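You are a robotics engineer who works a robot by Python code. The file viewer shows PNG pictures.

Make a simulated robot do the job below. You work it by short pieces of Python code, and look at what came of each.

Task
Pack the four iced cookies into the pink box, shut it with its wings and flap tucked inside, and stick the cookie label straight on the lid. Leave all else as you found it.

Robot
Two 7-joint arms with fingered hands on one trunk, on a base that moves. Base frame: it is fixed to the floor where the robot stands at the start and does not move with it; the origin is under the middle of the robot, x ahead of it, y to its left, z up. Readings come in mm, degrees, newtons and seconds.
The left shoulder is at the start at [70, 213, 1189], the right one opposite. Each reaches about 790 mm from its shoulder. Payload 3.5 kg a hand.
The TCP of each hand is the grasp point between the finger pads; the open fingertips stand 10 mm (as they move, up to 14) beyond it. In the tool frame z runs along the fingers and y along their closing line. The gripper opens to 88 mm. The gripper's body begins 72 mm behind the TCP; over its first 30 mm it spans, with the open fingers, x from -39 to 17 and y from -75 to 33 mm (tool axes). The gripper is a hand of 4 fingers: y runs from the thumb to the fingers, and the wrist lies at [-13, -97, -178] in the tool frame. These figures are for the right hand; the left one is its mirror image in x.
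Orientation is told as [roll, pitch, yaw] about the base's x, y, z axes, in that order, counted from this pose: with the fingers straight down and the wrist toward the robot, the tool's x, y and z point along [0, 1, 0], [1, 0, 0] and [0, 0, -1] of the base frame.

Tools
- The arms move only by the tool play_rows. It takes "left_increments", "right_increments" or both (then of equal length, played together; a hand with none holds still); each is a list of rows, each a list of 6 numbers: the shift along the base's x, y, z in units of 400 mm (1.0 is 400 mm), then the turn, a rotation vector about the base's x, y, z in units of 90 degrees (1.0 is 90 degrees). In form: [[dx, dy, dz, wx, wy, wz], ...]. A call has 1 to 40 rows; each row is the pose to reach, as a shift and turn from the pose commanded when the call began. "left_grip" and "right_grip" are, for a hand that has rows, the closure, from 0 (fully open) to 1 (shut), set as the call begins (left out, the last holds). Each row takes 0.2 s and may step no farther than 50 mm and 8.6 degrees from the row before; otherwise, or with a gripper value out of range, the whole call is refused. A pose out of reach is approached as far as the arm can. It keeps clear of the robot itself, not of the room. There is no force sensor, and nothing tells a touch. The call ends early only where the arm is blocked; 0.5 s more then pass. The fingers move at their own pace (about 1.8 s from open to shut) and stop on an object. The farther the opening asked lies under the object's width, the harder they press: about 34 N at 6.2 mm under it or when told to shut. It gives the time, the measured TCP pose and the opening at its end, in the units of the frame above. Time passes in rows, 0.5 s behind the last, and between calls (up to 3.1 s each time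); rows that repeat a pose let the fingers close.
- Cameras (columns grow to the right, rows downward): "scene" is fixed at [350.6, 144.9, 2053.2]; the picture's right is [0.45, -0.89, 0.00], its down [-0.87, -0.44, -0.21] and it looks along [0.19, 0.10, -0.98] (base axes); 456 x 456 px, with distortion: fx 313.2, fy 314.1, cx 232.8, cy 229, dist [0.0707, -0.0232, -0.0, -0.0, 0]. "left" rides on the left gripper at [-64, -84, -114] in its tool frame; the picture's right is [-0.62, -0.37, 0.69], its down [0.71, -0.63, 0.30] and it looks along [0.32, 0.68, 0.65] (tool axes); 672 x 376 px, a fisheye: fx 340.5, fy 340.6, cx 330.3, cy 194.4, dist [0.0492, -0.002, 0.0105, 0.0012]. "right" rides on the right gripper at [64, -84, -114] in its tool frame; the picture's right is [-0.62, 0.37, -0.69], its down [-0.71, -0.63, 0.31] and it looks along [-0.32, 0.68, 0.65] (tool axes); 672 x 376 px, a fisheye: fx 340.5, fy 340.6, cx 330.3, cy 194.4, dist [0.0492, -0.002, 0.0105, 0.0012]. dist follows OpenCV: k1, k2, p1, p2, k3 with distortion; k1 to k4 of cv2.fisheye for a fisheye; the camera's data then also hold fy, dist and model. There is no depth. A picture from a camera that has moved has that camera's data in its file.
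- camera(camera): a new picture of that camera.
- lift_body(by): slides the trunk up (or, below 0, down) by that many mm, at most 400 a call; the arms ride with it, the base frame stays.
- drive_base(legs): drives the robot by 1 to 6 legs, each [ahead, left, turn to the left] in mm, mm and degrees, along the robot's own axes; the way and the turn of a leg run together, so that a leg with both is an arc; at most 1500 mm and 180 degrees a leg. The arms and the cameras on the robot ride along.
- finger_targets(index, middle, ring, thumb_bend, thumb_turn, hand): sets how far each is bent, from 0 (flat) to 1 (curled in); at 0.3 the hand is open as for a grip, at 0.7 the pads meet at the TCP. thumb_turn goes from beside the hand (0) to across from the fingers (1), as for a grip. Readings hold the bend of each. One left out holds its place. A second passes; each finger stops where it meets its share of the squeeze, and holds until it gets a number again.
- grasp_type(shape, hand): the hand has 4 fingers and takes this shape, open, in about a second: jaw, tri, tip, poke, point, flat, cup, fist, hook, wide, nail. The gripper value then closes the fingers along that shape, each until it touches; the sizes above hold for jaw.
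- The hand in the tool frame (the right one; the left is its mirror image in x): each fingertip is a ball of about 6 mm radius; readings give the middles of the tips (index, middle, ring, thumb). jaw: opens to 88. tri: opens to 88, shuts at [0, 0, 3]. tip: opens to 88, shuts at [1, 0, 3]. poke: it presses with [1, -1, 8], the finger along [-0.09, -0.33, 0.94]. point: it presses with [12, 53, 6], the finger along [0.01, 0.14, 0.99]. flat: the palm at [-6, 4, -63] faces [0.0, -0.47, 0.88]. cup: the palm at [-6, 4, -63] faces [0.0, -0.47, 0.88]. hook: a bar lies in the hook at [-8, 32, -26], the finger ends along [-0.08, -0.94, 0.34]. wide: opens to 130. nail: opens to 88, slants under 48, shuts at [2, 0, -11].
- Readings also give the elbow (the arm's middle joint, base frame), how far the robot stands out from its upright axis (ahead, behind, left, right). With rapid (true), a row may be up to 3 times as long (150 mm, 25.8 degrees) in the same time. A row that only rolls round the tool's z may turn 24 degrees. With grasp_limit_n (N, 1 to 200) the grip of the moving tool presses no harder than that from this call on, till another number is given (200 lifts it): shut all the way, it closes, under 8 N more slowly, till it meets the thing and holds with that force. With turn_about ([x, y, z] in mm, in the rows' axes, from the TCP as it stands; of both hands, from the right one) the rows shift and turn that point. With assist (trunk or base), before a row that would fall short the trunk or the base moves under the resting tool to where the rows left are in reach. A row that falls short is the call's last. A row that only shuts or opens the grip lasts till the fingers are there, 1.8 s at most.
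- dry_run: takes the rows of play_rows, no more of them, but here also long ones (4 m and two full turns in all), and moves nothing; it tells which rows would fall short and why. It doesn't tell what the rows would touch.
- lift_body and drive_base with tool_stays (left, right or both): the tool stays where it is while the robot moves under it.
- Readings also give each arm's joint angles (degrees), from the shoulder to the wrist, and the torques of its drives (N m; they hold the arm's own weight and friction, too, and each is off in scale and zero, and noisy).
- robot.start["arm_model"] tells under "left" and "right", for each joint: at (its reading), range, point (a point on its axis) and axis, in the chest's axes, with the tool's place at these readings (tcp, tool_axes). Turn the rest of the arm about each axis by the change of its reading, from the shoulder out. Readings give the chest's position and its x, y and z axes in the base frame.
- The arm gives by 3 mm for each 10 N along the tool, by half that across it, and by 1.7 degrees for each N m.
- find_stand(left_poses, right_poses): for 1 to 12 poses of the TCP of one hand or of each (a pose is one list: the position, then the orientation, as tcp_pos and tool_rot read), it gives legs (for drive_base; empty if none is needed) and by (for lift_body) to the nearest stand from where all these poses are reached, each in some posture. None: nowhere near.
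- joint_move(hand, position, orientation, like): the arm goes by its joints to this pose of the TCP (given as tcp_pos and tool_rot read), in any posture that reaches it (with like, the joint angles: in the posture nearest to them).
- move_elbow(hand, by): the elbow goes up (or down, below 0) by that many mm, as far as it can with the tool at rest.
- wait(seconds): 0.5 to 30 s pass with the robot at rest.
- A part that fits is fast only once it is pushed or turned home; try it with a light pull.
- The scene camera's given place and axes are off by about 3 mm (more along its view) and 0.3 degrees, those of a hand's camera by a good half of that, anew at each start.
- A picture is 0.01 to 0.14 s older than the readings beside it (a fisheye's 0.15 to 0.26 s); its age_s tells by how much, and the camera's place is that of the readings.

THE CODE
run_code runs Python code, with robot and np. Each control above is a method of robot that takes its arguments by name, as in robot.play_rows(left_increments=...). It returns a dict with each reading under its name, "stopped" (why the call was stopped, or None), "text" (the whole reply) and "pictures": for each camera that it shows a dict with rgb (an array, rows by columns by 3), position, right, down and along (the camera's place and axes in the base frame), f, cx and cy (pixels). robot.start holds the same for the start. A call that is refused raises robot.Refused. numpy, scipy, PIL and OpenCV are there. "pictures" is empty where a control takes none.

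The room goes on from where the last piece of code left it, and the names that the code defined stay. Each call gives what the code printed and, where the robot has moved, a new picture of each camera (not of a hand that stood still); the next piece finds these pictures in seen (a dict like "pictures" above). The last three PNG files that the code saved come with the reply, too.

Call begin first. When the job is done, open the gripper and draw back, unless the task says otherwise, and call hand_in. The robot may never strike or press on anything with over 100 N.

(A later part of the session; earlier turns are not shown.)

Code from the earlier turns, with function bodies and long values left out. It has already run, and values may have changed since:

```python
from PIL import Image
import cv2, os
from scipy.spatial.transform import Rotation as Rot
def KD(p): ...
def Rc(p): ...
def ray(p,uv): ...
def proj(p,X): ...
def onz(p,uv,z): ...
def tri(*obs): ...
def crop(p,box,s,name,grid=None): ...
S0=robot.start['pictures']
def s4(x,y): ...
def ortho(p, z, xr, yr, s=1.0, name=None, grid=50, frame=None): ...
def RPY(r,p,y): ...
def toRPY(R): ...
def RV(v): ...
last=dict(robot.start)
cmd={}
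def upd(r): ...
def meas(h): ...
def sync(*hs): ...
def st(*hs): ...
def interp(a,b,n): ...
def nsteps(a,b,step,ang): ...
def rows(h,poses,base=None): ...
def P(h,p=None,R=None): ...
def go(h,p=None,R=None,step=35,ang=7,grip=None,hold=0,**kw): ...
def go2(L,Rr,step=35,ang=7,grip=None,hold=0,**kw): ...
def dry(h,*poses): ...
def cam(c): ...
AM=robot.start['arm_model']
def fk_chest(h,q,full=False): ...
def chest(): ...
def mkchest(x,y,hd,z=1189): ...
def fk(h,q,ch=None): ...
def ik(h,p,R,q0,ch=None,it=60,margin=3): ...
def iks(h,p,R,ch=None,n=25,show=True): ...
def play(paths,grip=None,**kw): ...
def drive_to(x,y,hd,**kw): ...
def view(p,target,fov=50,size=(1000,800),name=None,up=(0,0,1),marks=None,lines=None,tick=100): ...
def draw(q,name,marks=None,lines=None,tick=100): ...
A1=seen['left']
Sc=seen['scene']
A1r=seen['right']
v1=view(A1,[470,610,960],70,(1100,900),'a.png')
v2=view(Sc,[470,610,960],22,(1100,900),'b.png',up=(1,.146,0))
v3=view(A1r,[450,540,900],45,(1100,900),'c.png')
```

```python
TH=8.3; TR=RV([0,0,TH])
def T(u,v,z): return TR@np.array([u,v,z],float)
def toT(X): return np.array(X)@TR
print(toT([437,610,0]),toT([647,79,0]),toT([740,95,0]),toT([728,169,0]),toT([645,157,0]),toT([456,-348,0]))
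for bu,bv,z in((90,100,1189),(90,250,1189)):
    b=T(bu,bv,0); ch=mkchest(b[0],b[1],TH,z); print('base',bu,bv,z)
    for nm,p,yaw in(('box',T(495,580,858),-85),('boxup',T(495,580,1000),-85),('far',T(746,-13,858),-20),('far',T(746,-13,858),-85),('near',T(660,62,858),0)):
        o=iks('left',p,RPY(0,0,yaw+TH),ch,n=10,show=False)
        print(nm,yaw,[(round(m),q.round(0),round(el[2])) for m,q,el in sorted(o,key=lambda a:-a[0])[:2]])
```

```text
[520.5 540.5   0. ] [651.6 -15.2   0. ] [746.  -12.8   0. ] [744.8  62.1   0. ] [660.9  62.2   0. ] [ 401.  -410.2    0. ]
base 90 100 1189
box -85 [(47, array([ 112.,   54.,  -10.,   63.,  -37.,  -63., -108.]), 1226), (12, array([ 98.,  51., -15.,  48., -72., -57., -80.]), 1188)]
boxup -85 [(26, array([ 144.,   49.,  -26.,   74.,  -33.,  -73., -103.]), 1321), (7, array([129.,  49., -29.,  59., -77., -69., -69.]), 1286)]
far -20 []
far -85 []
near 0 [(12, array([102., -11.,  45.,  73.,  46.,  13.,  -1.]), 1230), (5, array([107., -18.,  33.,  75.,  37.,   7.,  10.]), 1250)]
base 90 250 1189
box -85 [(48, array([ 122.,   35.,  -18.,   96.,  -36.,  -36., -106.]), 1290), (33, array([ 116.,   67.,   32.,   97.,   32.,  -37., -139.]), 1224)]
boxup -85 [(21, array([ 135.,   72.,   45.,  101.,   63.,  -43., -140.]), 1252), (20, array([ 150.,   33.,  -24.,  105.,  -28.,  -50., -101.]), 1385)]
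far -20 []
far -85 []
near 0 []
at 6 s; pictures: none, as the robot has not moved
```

```python
for uv in((310,325),(283,440),(305,325),(279,440)): print(toT(onz(Sc,uv,0)))
for uv in((110,163),(60,148)): print(toT(onz(Sc,uv,0)))
for bu,bv,z in((130,300,1189),(130,330,1130)):
    b=T(bu,bv,0); ch=mkchest(b[0],b[1],TH,z); print('base',bu,bv,z)
    for nm,p,yaw in(('box',T(548,580,858),85),('box',T(490,500,858),85),('boxup',T(548,580,1000),85),('far',T(746,-13,858),0),('far',T(746,62,858),0),('farup',T(746,-13,1000),0),('near',T(660,62,858),0)):
        o=iks('right',p,RPY(0,0,yaw+TH),ch,n=10,show=False)
        print(nm,yaw,[(round(m),q.round(0),round(el[2])) for m,q,el in sorted(o,key=lambda a:-a[0])[:2]])
crop(Sc,(0,250,280,456),4,'a.png')
```

```text
[ 361.7 -416.6    0. ]
[-288.7 -429.3    0. ]
[ 351.7 -387.3    0. ]
[-296.1 -407.7    0. ]
[ 961.3 1188.4    0. ]
[ 952.3 1552.1    0. ]
base 130 300 1189
box 85 []
box 85 [(12, array([ 97., -11.,  58.,  89.,  21.,   3., -73.]), 1212), (3, array([108., -20.,  43.,  90.,   4.,   1., -59.]), 1255)]
boxup 85 []
far 0 [(59, array([102.,  42.,  43.,  79.,  25.,   8., -50.]), 1217), (48, array([112.,  25.,  10.,  80.,   4.,   4., -27.]), 1263)]
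far 0 [(54, array([101.,  34.,  46.,  82.,  30.,  14., -41.]), 1220), (41, array([ 84.,  42.,  79.,  80.,  43.,  24., -58.]), 1159)]
farup 0 [(40, array([119.,  45.,  50.,  84.,  44.,   1., -50.]), 1283), (36, array([134.,  23.,   5.,  88.,   7.,  -8., -23.]), 1359)]
near 0 [(38, array([106.,  45.,  45., 106.,  33.,  29., -38.]), 1231), (37, array([120.,  20.,  10., 107.,   8.,  24., -17.]), 1305)]
base 130 330 1130
box 85 [(5, array([ 98., -18.,  67.,  67.,  31., -12., -79.]), 1157), (3, array([  68.,  -20.,  119.,   54.,   68.,   24., -122.]), 1043)]
box 85 [(24, array([ 94.,   1.,  77.,  98.,  41.,   6., -79.]), 1143), (20, array([105.,  -3.,  64., 100.,  25.,   2., -70.]), 1196)]
boxup 85 [(6, array([120., -17.,  69.,  70.,  29., -27., -64.]), 1259), (3, array([  95.,  -20.,  112.,   55.,   73.,    1., -101.]), 1166)]
far 0 [(53, array([110.,  47.,  44.,  81.,  31.,   3., -53.]), 1187), (49, array([121.,  27.,   4.,  83.,   2.,  -3., -27.]), 1245)]
far 0 [(49, array([110.,  39.,  46.,  86.,  35.,  10., -43.]), 1195), (42, array([122.,  19.,  10.,  88.,   8.,   3., -19.]), 1255)]
farup 0 [(29, array([122.,  48.,  58.,  78.,  55.,  -3., -58.]), 1231), (29, array([141.,  23.,   1.,  85.,   6., -18., -25.]), 1323)]
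near 0 [(35, array([116.,  51.,  45., 109.,  39.,  22., -39.]), 1201), (33, array([132.,  22.,   5., 111.,   7.,  16., -20.]), 1292)]
at 6 s; pictures: a.png
```

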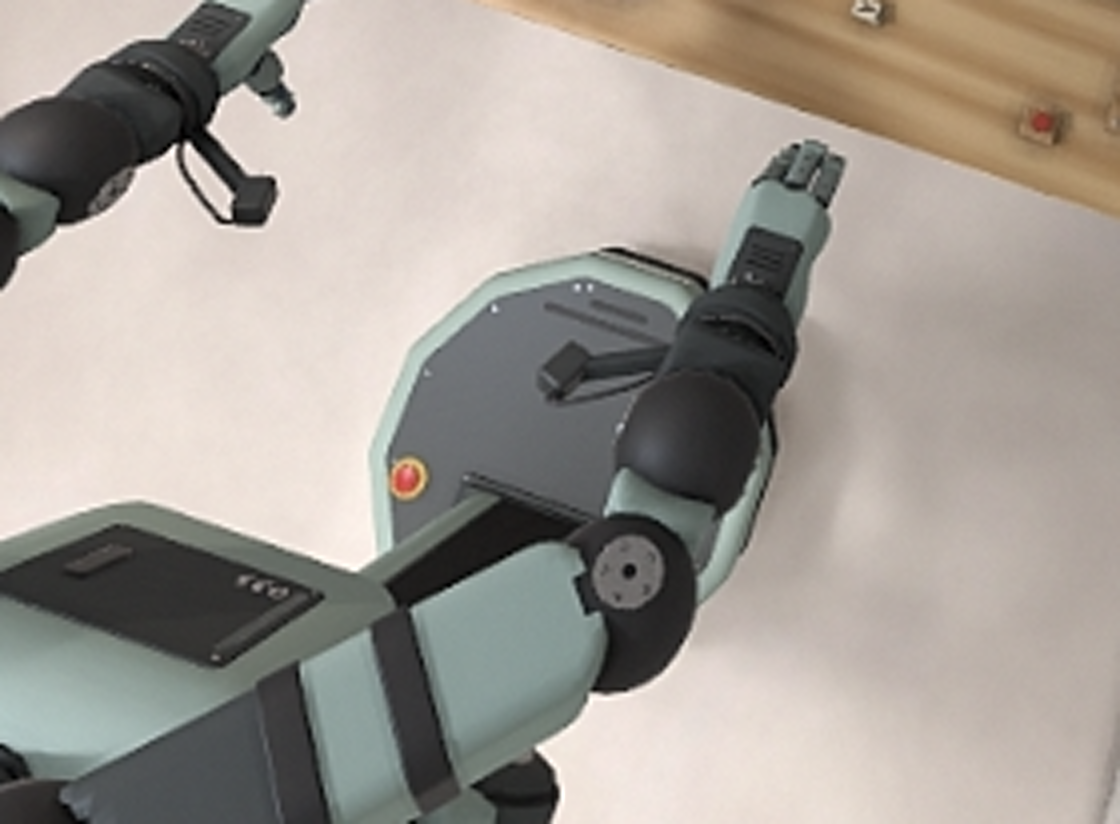

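```python
CAMT={}
for h in('left','right'):
    p=S0[h]; tp=np.array(robot.start[h+'_tcp_pos']); Rt=RPY(*robot.start[h+'_tool_rot'])
    CAMT[h]=dict(p,position=Rt.T@(p['position']-tp),right=Rt.T@p['right'],down=Rt.T@p['down'],along=Rt.T@p['along'])
    print(CAMT[h]['position'])
def margin(h,q):
    rg=np.array(AM[h]['range']); return min(np.min(q-rg[:,0]),np.min(rg[:,1]-q))
def look_opts(h,campos,target,pix=None,ch=None,q0=None):
    pix=pix or ((430,150) if h=='left' else (230,150))
    d=ray(CAMT[h],pix); a=np.array(target,float)-campos; a/=np.linalg.norm(a)
    Rb=Rot.align_vectors([a],[d])[0].as_matrix(); out=[]
    q0=np.array(last[h+'_joint angles'] if q0 is None else q0)
    for ang in range(0,360,15):
        R=RV(a*ang)@Rb; p=campos-R@CAMT[h]['position']
        best=None
        sg=1 if h=='left' else -1
        for s in(q0,[100,45,50,100,30*sg,0,0],[30,30,70,100,0,0,0]):
            q,e=ik(h,p,R,s,ch,it=40)
            if e<1 and (best is None or margin(h,q)>best[0]): best=(margin(h,q),q)
        if best: out.append((best[0],p,R,best[1],np.degrees(Rot.from_matrix(R@cmd[h][1].T).magnitude())))
    return out
def showopts(o):
    for i,(m,p,R,q,a) in enumerate(o): print(i,round(m),'T',toT(p).round(0),'rpy',toRPY(TR.T@R).round(0),'q',q.round(0),'turn',round(a))
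def jm(h,p,R,like=None):
    R=RPY(*R) if np.ndim(R)==1 else R
    kw={} if like is None else dict(like=[float(x) for x in like])
    r=upd(robot.joint_move(hand=h,position=[float(x) for x in p],orientation=[float(x) for x in toRPY(R)],**kw)); sync(h); st(h); return r
def TRPY(r,p,y): return TR@RPY(r,p,y)
upd(robot.lift_body(by=-40)); sync()
o=iks('right',T(300,330,1020),TRPY(0,0,0),n=10)
showopts(look_opts('left',T(260,620,1080),T(270,330,1080)))
```

```text
[ -63.2  -81.  -116.9]
[  63.1  -82.6 -114.2]
7 [122.  30.  66. 137.  75.  22.  15.] elb [ 166.  142. 1349.]
7 [126.  28.  60. 137.  69.  22.  15.] elb [ 158.  150. 1368.]
7 [134.  23.  51. 137.  59.  21.  16.] elb [ 142.  168. 1400.]
3 [158. -20.  10. 138.  -1.  19.  22.] elb [  27.  355. 1464.]
3 [158. -20.  10. 138.  -1.  19.  22.] elb [  28.  355. 1464.]
4 [158. -19.  10. 138.  -1.  19.  22.] elb [  29.  353. 1465.]
6 [155.  -7.  20. 138.  15.  19.  20.] elb [  57.  297. 1471.]
0 44 T [ 312.  477. 1046.] rpy [-38. -46. -61.] q [ 90.  47.  55. 100. -29. -39. -72.] turn 94
1 42 T [ 319.  478. 1060.] rpy [-17. -51. -77.] q [ 94.  47.  54. 102. -28. -38. -85.] turn 97
2 39 T [ 323.  478. 1074.] rpy [  7. -51. -96.] q [108.  41.  35. 104. -45. -33. -91.] turn 103
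3 36 T [ 322.  478. 1090.] rpy [  29.  -47. -112.] q [ 112.   42.   33.  108.  -44.  -31. -106.] turn 110
4 31 T [ 318.  478. 1104.] rpy [  46.  -39. -124.] q [ 116.   44.   31.  113.  -42.  -29. -122.] turn 117
5 26 T [ 310.  477. 1117.] rpy [  60.  -29. -132.] q [ 120.   45.   30.  118.  -40.  -26. -138.] turn 126
6 17 T [ 299.  477. 1127.] rpy [  72.  -18. -137.] q [ 123.   48.   29.  124.  -38.  -24. -155.] turn 135
7 3 T [ 285.  476. 1135.] rpy [  81.   -7. -139.] q [ 131.   31.    6.  128.  -63.  -18. -169.] turn 145
8 10 T [ 271.  476. 1138.] rpy [  91.    5. -139.] q [ 60.  66. 111. 134.  11. -20. 162.] turn 155
9 7 T [ 255.  475. 1137.] rpy [ 101.   16. -137.] q [ 60.  68. 108. 137.   7. -18. 144.] turn 165
10 5 T [ 241.  475. 1133.] rpy [ 111.   27. -133.] q [ 58.  70. 104. 139.   5. -16. 126.] turn 176
11 4 T [ 228.  475. 1125.] rpy [ 125.   37. -126.] q [ 95.  67.  53. 140. -16. -16. 107.] turn 174
12 5 T [ 218.  474. 1114.] rpy [ 142.   46. -115.] q [ 96.  64.  45. 139. -23. -17.  88.] turn 163
13 8 T [ 210.  474. 1100.] rpy [163.  51. -99.] q [ 96.  60.  39. 136. -28. -19.  70.] turn 153
14 12 T [ 207.  474. 1086.] rpy [-173.   51.  -80.] q [ 94.  56.  35. 132. -34. -21.  54.] turn 143
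15 16 T [ 208.  474. 1070.] rpy [-151.   47.  -64.] q [ 92.  53.  34. 128. -38. -23.  40.] turn 133
16 21 T [ 212.  474. 1056.] rpy [-134.   39.  -52.] q [ 90.  50.  35. 123. -40. -26.  27.] turn 124
17 27 T [ 220.  474. 1043.] rpy [-120.   29.  -44.] q [ 88.  48.  36. 117. -43. -28.  16.] turn 116
18 32 T [ 231.  475. 1033.] rpy [-108.   18.  -39.] q [ 87.  45.  36. 112. -45. -30.   5.] turn 108
19 37 T [ 245.  475. 1025.] rpy [-99.   7. -37.] q [ 87.  43.  37. 107. -46. -32.  -6.] turn 102
20 39 T [ 259.  476. 1022.] rpy [-89.  -5. -37.] q [ 77.  50.  59. 105. -27. -38. -25.] turn 97
21 42 T [ 275.  476. 1023.] rpy [-79. -16. -39.] q [ 80.  48.  58. 102. -28. -39. -36.] turn 93
22 44 T [ 289.  477. 1027.] rpy [-69. -27. -43.] q [ 83.  47.  57. 100. -29. -40. -48.] turn 91
23 45 T [ 302.  477. 1035.] rpy [-55. -37. -50.] q [ 86.  47.  57.  99. -29. -40. -60.] turn 92
at 7 s; pictures: scene, right, left
```

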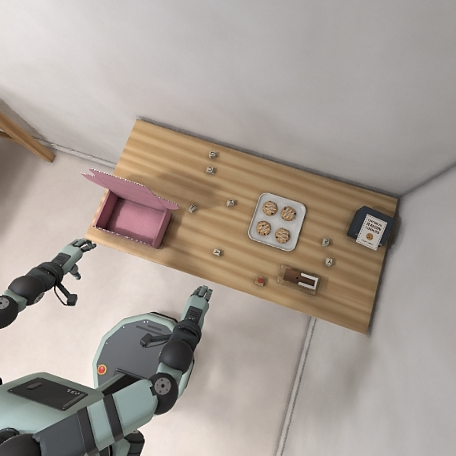

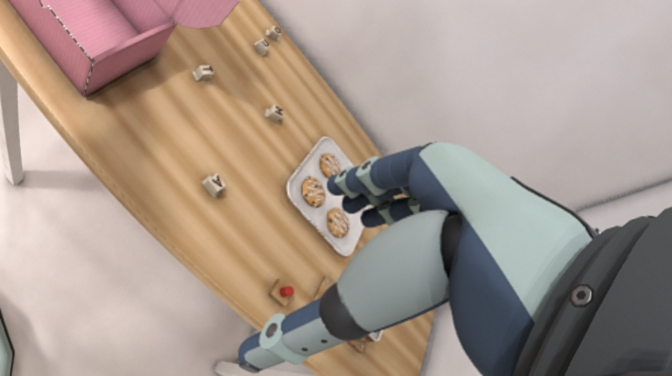

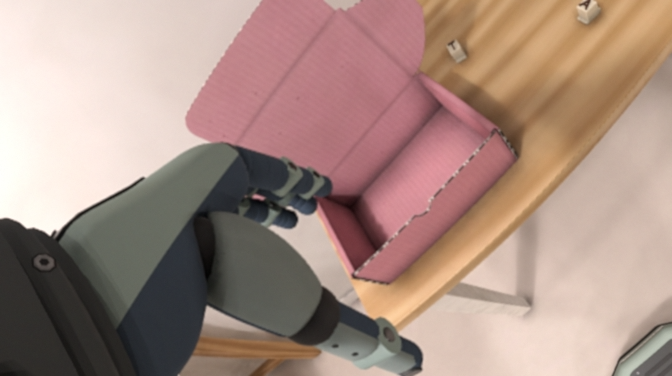

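```python
A2=seen['left'];A2r=seen['right']
for h in('left','right'):
    tp,Rt=meas(h); print(Rt.T@(seen[h]['position']-tp))
jm('right',T(320,250,1020),TRPY(0,0,0),[122,30,50,130,60,22,10])
o=look_opts('left',T(270,560,1080),T(280,250,1070),pix=(470,170))
k=int(np.argmin([np.linalg.norm(Rot.from_matrix(a[2]@TRPY(-55,-37,-50).T).as_rotvec()) for a in o])); showopts([o[k]])
jm('left',o[k][1],o[k][2],o[k][3])
ims=[]
for shp,g in(('jaw',0.36),('tri',0.36),('point',0)):
    upd(robot.grasp_type(shape=shp,hand='right'))
    if g: go('right',grip=g,hold=4)
    print(shp,last['right_gripper_width'],last['right_fingertips'],last['right_bend'])
    p=cam('left'); tp,Rt=meas('right')
    L=[[tp+Rt@np.array([0,y,z]) for y in(-100,100)] for z in(0,-50,-100)]+[[tp+Rt@np.array([0,y,z]) for z in(20,-200)] for y in(-100,-50,0,50)]
    view(p,tp+Rt@np.array([0,-20,-60]),55,(800,800),shp+'.png',lines=L)
```

```text
[ -65.   -81.5 -114.6]
[  64.4  -84.4 -115.1]
right [280.0, 293.8, 1020.2] [0.1, 0.2, 8.6] w 87.5 err [0. 0. 0.] q [135.7, 45.3, 45.7, 136.5, 57.4, 21.8, -7.8] elb [115.7, 60.5, 1358.7]
0 46 T [ 331.  421. 1047.] rpy [-50. -44. -47.] q [ 86.  39.  58.  98. -33. -28. -64.] turn 90
left [265.4, 464.2, 1047.7] [-50.7, -43.6, -38.9] w 87.7 err [0. 0. 0.] q [87.4, 38.3, 55.2, 98.5, -35.4, -27.1, -62.5] elb [72.4, 850.8, 1190.2]
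jaw 57.7 [[5.7, 34.2, 4.4], [-8.9, 34.1, 3.3], [-22.8, 35.3, -0.5], [-0.2, -35.0, 2.5]] [0.44, 0.44, 0.44, 0.44, 0.99]
tri 56.6 [[6.7, 33.6, 2.8], [-7.9, 33.6, 3.3], [-21.2, -6.2, -45.8], [-0.4, -35.2, 3.4]] [0.45, 0.44, 0.95, 0.44, 0.99]
point 0.0 [[11.8, 56.0, -1.4], [-7.1, -5.9, -46.3], [-20.6, -8.7, -47.4], [16.0, 26.5, -21.9]] [0.26, 0.98, 0.96, 0.97, 0.59]
at 21 s; pictures: scene, right, left, jaw.png, tri.png, point.png
```

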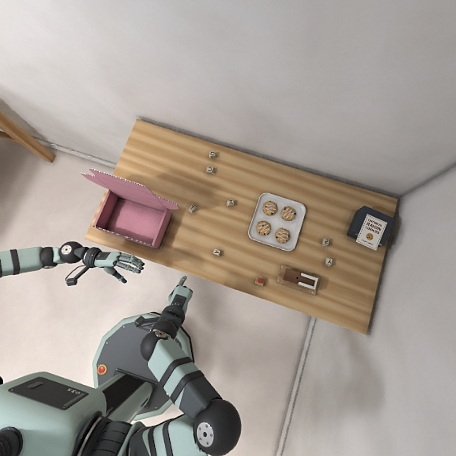

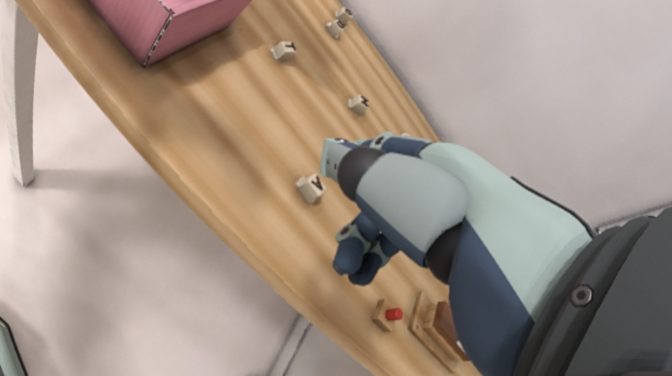

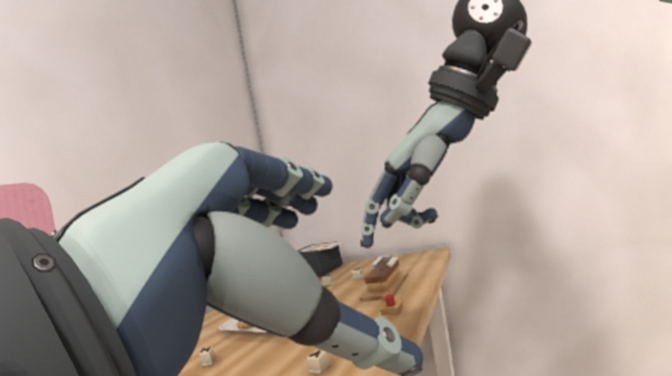

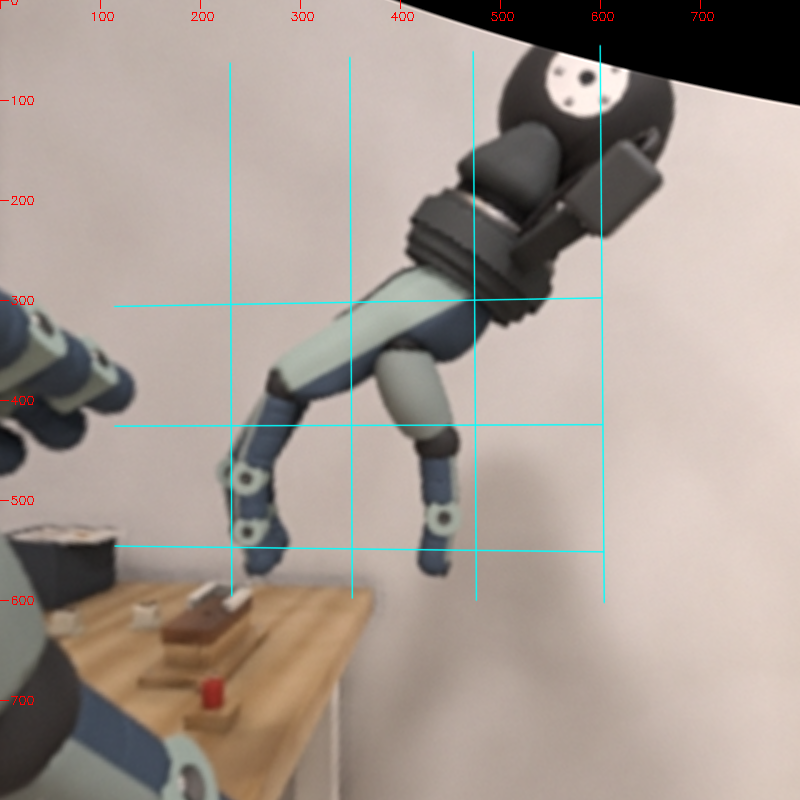

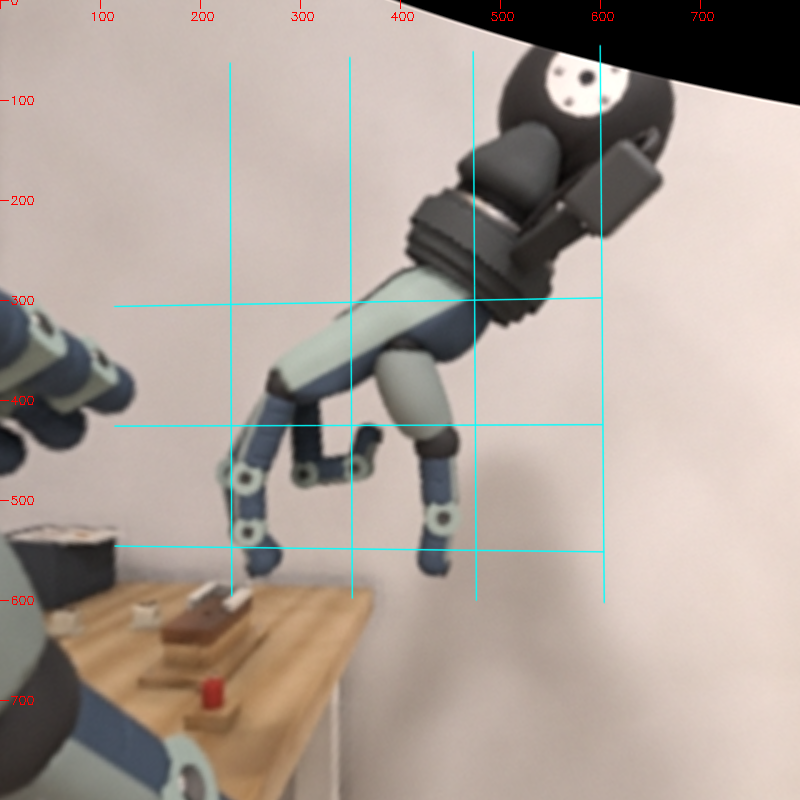

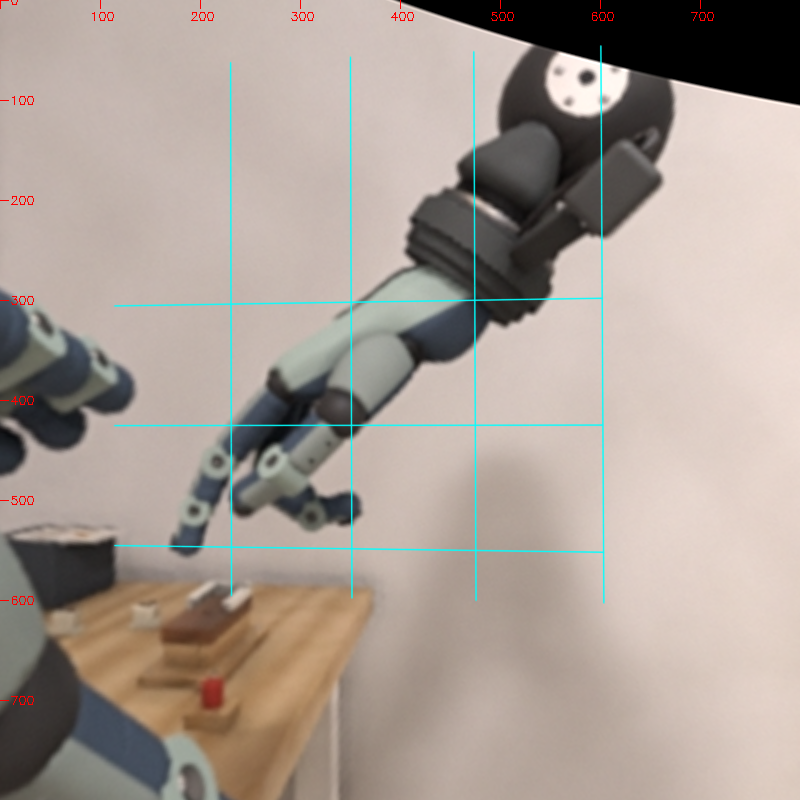

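```python
upd(robot.grasp_type(shape='tri',hand='right'))
def look(h,cp,tg,pix=None,minm=12,ref=None,dryonly=False):
    o=[a for a in look_opts(h,cp,tg,pix) if a[0]>minm]
    if ref is None: a=min(o,key=lambda a:a[4])
    else: a=min(o,key=lambda a:Rot.from_matrix(a[2]@ref.T).magnitude())
    showopts([a]); return a
a=look('left',T(220,600,1050),T(560,540,980),pix=(440,150),ref=TRPY(0,-20,0))
b=look('left',T(330,850,1050),T(560,560,960),pix=(440,150),ref=TRPY(0,-20,-40))
c=look('right',T(300,270,1020),T(560,520,960),pix=(230,150),ref=TRPY(0,-20,40))
```

```text
0 13 T [356. 615. 976.] rpy [-50. -27.  27.] q [ 43.  62.  83. 131. -58.  38. -99.] turn 77
0 68 T [ 461.  780. 1004.] rpy [ -8. -39. -47.] q [ 79.  68.  77.  72.  -5. -47. -95.] turn 44
0 41 T [441. 326. 990.] rpy [  1. -42.  46.] q [105.  46.  27. 103. -42.   5. -89.] turn 61
at 22 s; pictures: scene, right
```

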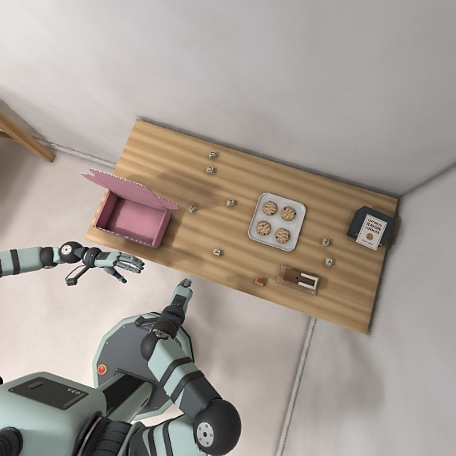

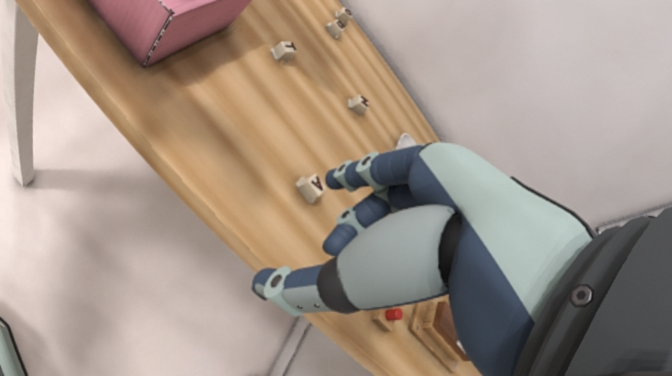

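```python
go('left',T(340,640,1020),TRPY(-30,-40,5)); st('left'); B1=cam('left')
go('left',b[1],b[2]); st('left'); B2=cam('left')
go('right',c[1],c[2]); st('right'); B3=cam('right')
w1=view(B1,T(540,540,985),65,(1200,1000),'a.png')
w2=view(B2,T(540,555,985),62,(1200,1000),'b.png')
w3=view(B3,T(540,520,975),65,(1200,1000),'c.png')
```

```text
left [245.6, 682.1, 1019.8] [-29.4, -39.9, 12.8] w 87.7 err [ 1.5 -0.3 -0.2] q [86.2, 73.6, 42.3, 138.0, -52.6, 31.0, -105.3] elb [-87.1, 945.6, 1187.9]
left [344.9, 839.0, 1002.2] [-7.9, -38.9, -38.0] w 87.7 err [ 1.3  0.6 -1.4] q [94.1, 64.2, 49.0, 70.6, -28.9, -44.2, -78.5] elb [-35.7, 927.7, 1204.5]
right [390.8, 386.4, 988.1] [0.8, -42.1, 53.4] w 88.0 err [ 1.5  0.6 -1.8] q [96.2, 55.2, 45.5, 105.3, -28.6, 2.0, -95.4] elb [138.8, 32.2, 1214.9]
at 30 s; pictures: scene, right, left, a.png, b.png, c.png
```

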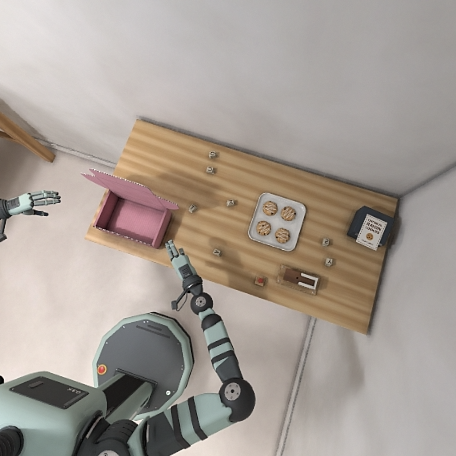

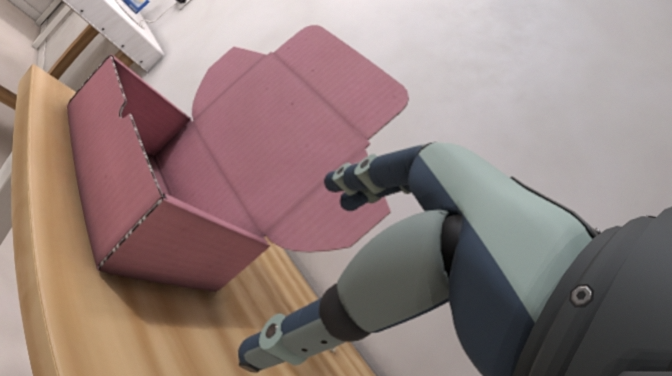

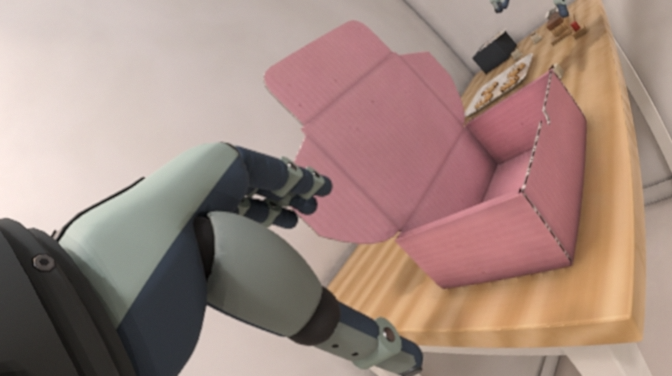

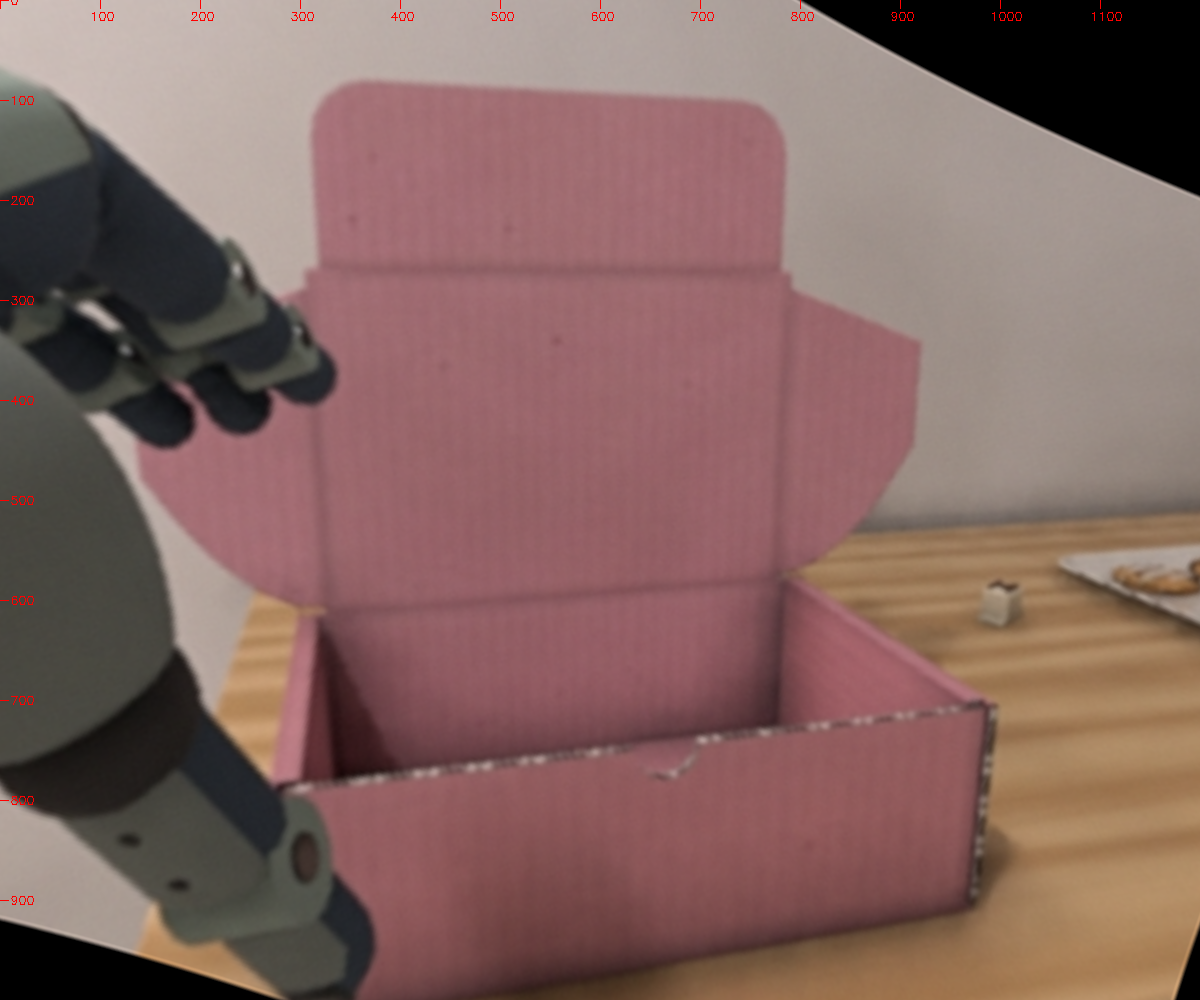

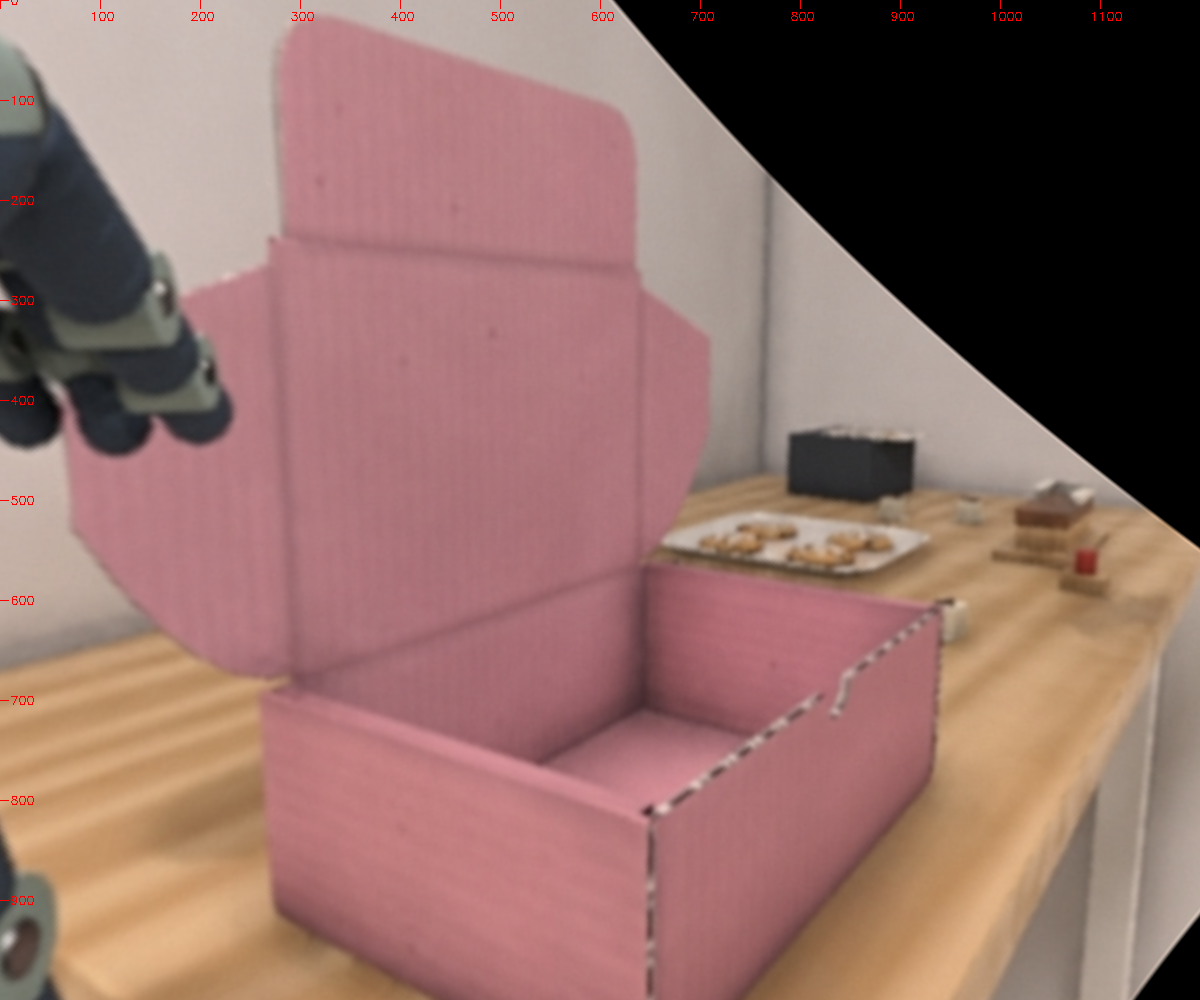

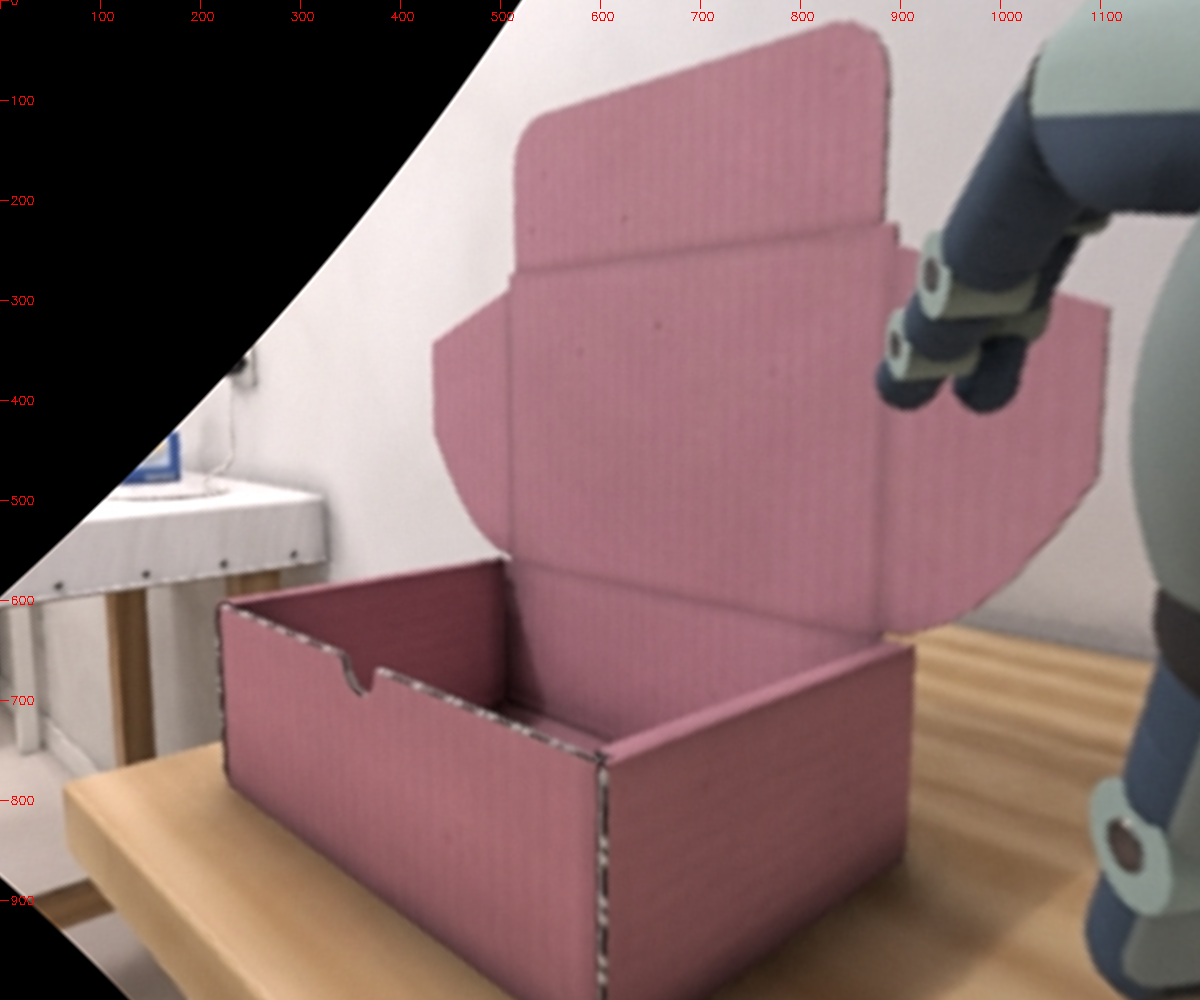

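```python
def tt(n,*o):
    X,e=tri(*o); print(n,toT(X).round(1),e); return X
tt('FR top',(w1,(994,704)),(w2,(945,602)),(w3,(603,757)),(v1,(727,677)),(v3,(520,568)))
tt('FL top',(w1,(277,787)),(w2,(650,812)),(w3,(221,604)),(v1,(281,597)))
tt('FR bot',(w1,(975,906)),(w2,(932,780)),(v1,(712,747)),(v3,(524,685)))
tt('FL bot',(w3,(228,783)),(v1,(308,672)))
tt('BL top',(w1,(298,616)),(w2,(261,695)),(v1,(378,408)))
tt('BR top',(w1,(803,580)),(w3,(915,646)),(v1,(741,457)),(v3,(733,345)))
tt('lid spot',(w1,(556,341)),(w2,(492,332)),(w3,(657,325)),(v1,(546,277)))
tt('flap spot',(w1,(508,229)),(w2,(456,208)),(w3,(625,218)),(v1,(505,189)))
tt('flap spot L',(w1,(352,219)),(w2,(320,182)),(w3,(532,231)))
tt('flap spot R',(w1,(748,142)),(w2,(613,149)),(w3,(838,71)))
tt('lid corner R',(w1,(791,273)),(w2,(641,270)),(w3,(898,224)),(v1,(767,247)))
tt('lid corner L',(w1,(305,270)),(w2,(269,237)),(w3,(510,274)))
tt('R wing root',(w1,(793,289)),(w2,(643,289)),(w3,(901,245)))
tt('R wing tip',(w1,(920,342)),(w2,(710,337)),(w3,(1110,308)),(v1,(893,318)))
tt('R wing low',(w1,(914,445)),(w2,(708,428)),(w3,(1100,473)))
tt('L wing low',(w1,(140,476)),(w2,(71,528)),(w3,(435,430)))
tt('hinge R',(w1,(781,575)),(w2,(641,563)),(w3,(881,636)))
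tt('hinge L',(w1,(326,614)),(w2,(294,682)),(w3,(512,559)))
tt('inner BR bottom',(w2,(645,708)),(v1,(703,535)))
tt('inner BL bottom',(w3,(505,704)),(v1,(410,492)))
```

```text
FR top [449.6 427.2 929.8] [2.1, 2.3, 1.3, 1.5, 0.8]
FL top [452.3 657.2 928.5] [0.8, 2.6, 2.0, 2.3]
FR bot [450.  425.3 849.9] [0.7, 1.8, 1.1, 1.9]
FL bot [453.5 663.9 845.4] [1.2, 1.2]
BL top [600.4 659.1 928.2] [1.1, 1.3, 0.6]
BR top [598.5 425.1 927.7] [3.1, 1.4, 1.7, 2.8]
lid spot [ 598.2  545.8 1043.4] [1.4, 2.0, 1.1, 1.0]
flap spot [ 598.5  565.5 1089.7] [1.6, 1.2, 1.0, 1.8]
flap spot L [ 598.8  627.4 1091.7] [0.6, 1.4, 1.4]
flap spot R [ 598.4  460.2 1126.3] [1.3, 1.0, 0.7]
lid corner R [ 599.3  436.9 1072.5] [1.7, 2.0, 1.1, 1.3]
lid corner L [ 600.6  646.7 1072.8] [1.1, 1.9, 1.0]
R wing root [ 599.1  434.8 1064.7] [0.6, 0.9, 0.5]
R wing tip [ 599.   368.5 1040.6] [1.5, 1.8, 1.0, 1.4]
R wing low [598.7 367.4 991.6] [1.9, 1.8, 0.4]
L wing low [600.7 715.1 992.3] [0.9, 1.5, 0.6]
hinge R [597.8 435.5 929.5] [1.0, 1.4, 0.8]
hinge L [600.  646.9 928.4] [1.1, 1.8, 0.7]
inner BR bottom [594.2 438.3 855.6] [0.1, 0.1]
inner BL bottom [594.9 646.7 851.9] [1.1, 1.1]
at 30 s; pictures: none, as the robot has not moved
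```

```python
def cam(c,settle=True):
    if settle: upd(robot.wait(seconds=0.5))
    r=robot.camera(camera=c); upd(r); return r['pictures'][c]
def driveT(u,v,dh=0,**kw):
    b=T(u,v,0); r=drive_to(b[0],b[1],TH+dh,**kw); x,y,h=last['robot x, y, heading']; print('baseT',toT([x,y,0])[:2],h-TH); return r
def stT(*hs):
    for h in hs or ('left','right'):
        p,R=meas(h); print(h,'T',toT(p).round(1),toRPY(TR.T@R).round(1),'w',last[h+'_gripper_width'],'err',toT(p-cmd[h][0]).round(1),'q',np.round(last[h+'_joint angles']),'elbT',toT(last[h+'_elbow']).round(0))
print(iks('left',T(230,930,1010),TRPY(0,-30,-50),n=6))
go('left',T(230,930,1010),TRPY(0,-30,-50))
go('right',T(350,170,1000),TRPY(0,0,0)); stT()
driveT(130,300); stT()
C1=cam('right')
```

```text
24 [ 113.  108.   69.   85.   60.  -55. -147.] elb [-241.  931. 1177.]
37 [ 32. 110. 103.  91. -25. -61. -99.] elb [-219.  932. 1277.]
8 [161.  68. -57.  81. -76. -49. -71.] elb [-142.  939. 1291.]
[(np.float64(23.542194849894166), array([ 113.4,  107.7,   69.3,   85.1,   60.5,  -54.9, -146.8]), array([-240.8,  930.7, 1177.1])), (np.float64(37.288347554939364), array([ 32.3, 109.7, 102.7,  90.7, -24.9, -61.3, -98.7]), array([-219.5,  932. , 1277. ])), (np.float64(8.47068762922639), array([160.8,  67.8, -57.4,  81. , -75.5, -49. , -70.6]), array([-141.9,  938.5, 1290.8]))]
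left T [ 231.8  930.4 1008.7] [  0.3 -29.9 -50. ] w 87.7 err [ 1.8  0.4 -1.3] q [ 117.  108.   66.   85.   61.  -54. -148.] elbT [-104.  956. 1177.]
right T [ 350.3  169.7 1000.6] [-0.  -0.3 -0.4] w 88.0 err [ 0.3 -0.3  0.6] q [132.  63.  42. 126.  52.  22. -35.] elbT [  79.  -13. 1304.]
base [84.5, 317.4, 8.6]
baseT [129.4 301.9] 0.29999999999999893
left T [ 481.   776.4 1008.7] [  0.3 -29.9 -50.1] w 87.7 err [0. 0. 0.] q [ 117.  108.   66.   85.   61.  -54. -148.] elbT [ 143.  802. 1175.]
right T [ 599.4   15.4 1000.5] [-0.1 -0.3 -0.4] w 88.0 err [0. 0. 0.] q [132.  63.  42. 126.  52.  22. -36.] elbT [ 325. -169. 1303.]
at 37 s; pictures: scene, right, left
```

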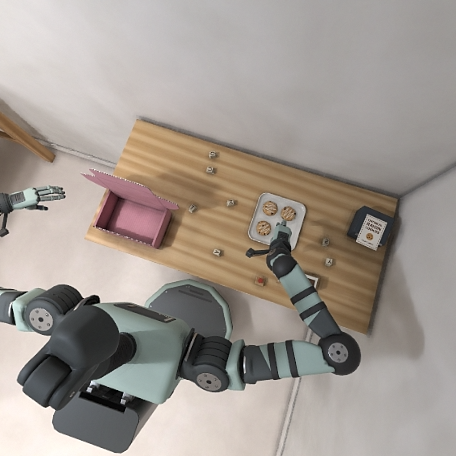

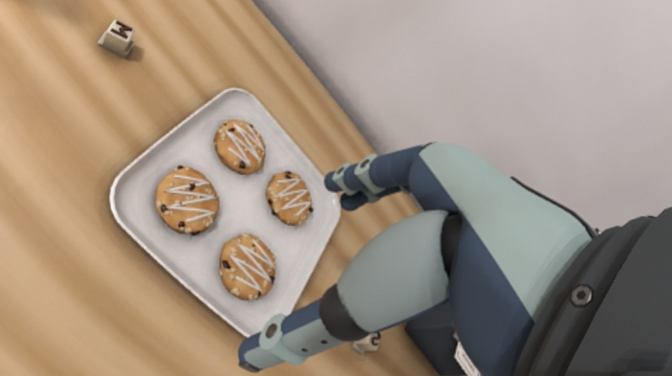

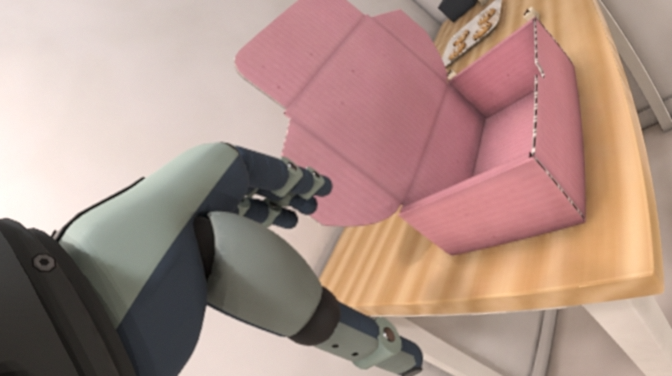

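```python
go('right',T(700,-60,960),TRPY(0,0,35)); C2=cam('right'); stT('right')
go('right',T(630,-20,915),TRPY(0,-20,0)); C3=cam('right'); stT('right')
go('right',T(630,0,1000),TRPY(0,0,0))
FT=(np.zeros(3),TR)
ims=[ortho(c,862,(590,810),(-80,140),3,None,20,FT) for c in(C1,C2,C3)]
Image.fromarray(np.hstack(ims)).save('a.png')
x1=view(C1,T(700,25,855),50,(1100,900),'b.png')
x3=view(C3,T(700,25,855),60,(1100,900),'c.png')
```

```text
right T [699.  -61.2 959.9] [ 0.1  0.2 35.1] w 88.0 err [-1.  -1.2 -0.1] q [116.  56.  38.  81.  24. -22. -88.] elbT [ 372. -151. 1277.]
right T [629.7 -19.8 914.9] [  0.2 -19.7  -0.1] w 88.0 err [-0.3  0.2 -0.1] q [106.  74.  35. 120.  -5.  40. -80.] elbT [ 296. -193. 1222.]
at 43 s; pictures: scene, right, a.png, b.png, c.png
```

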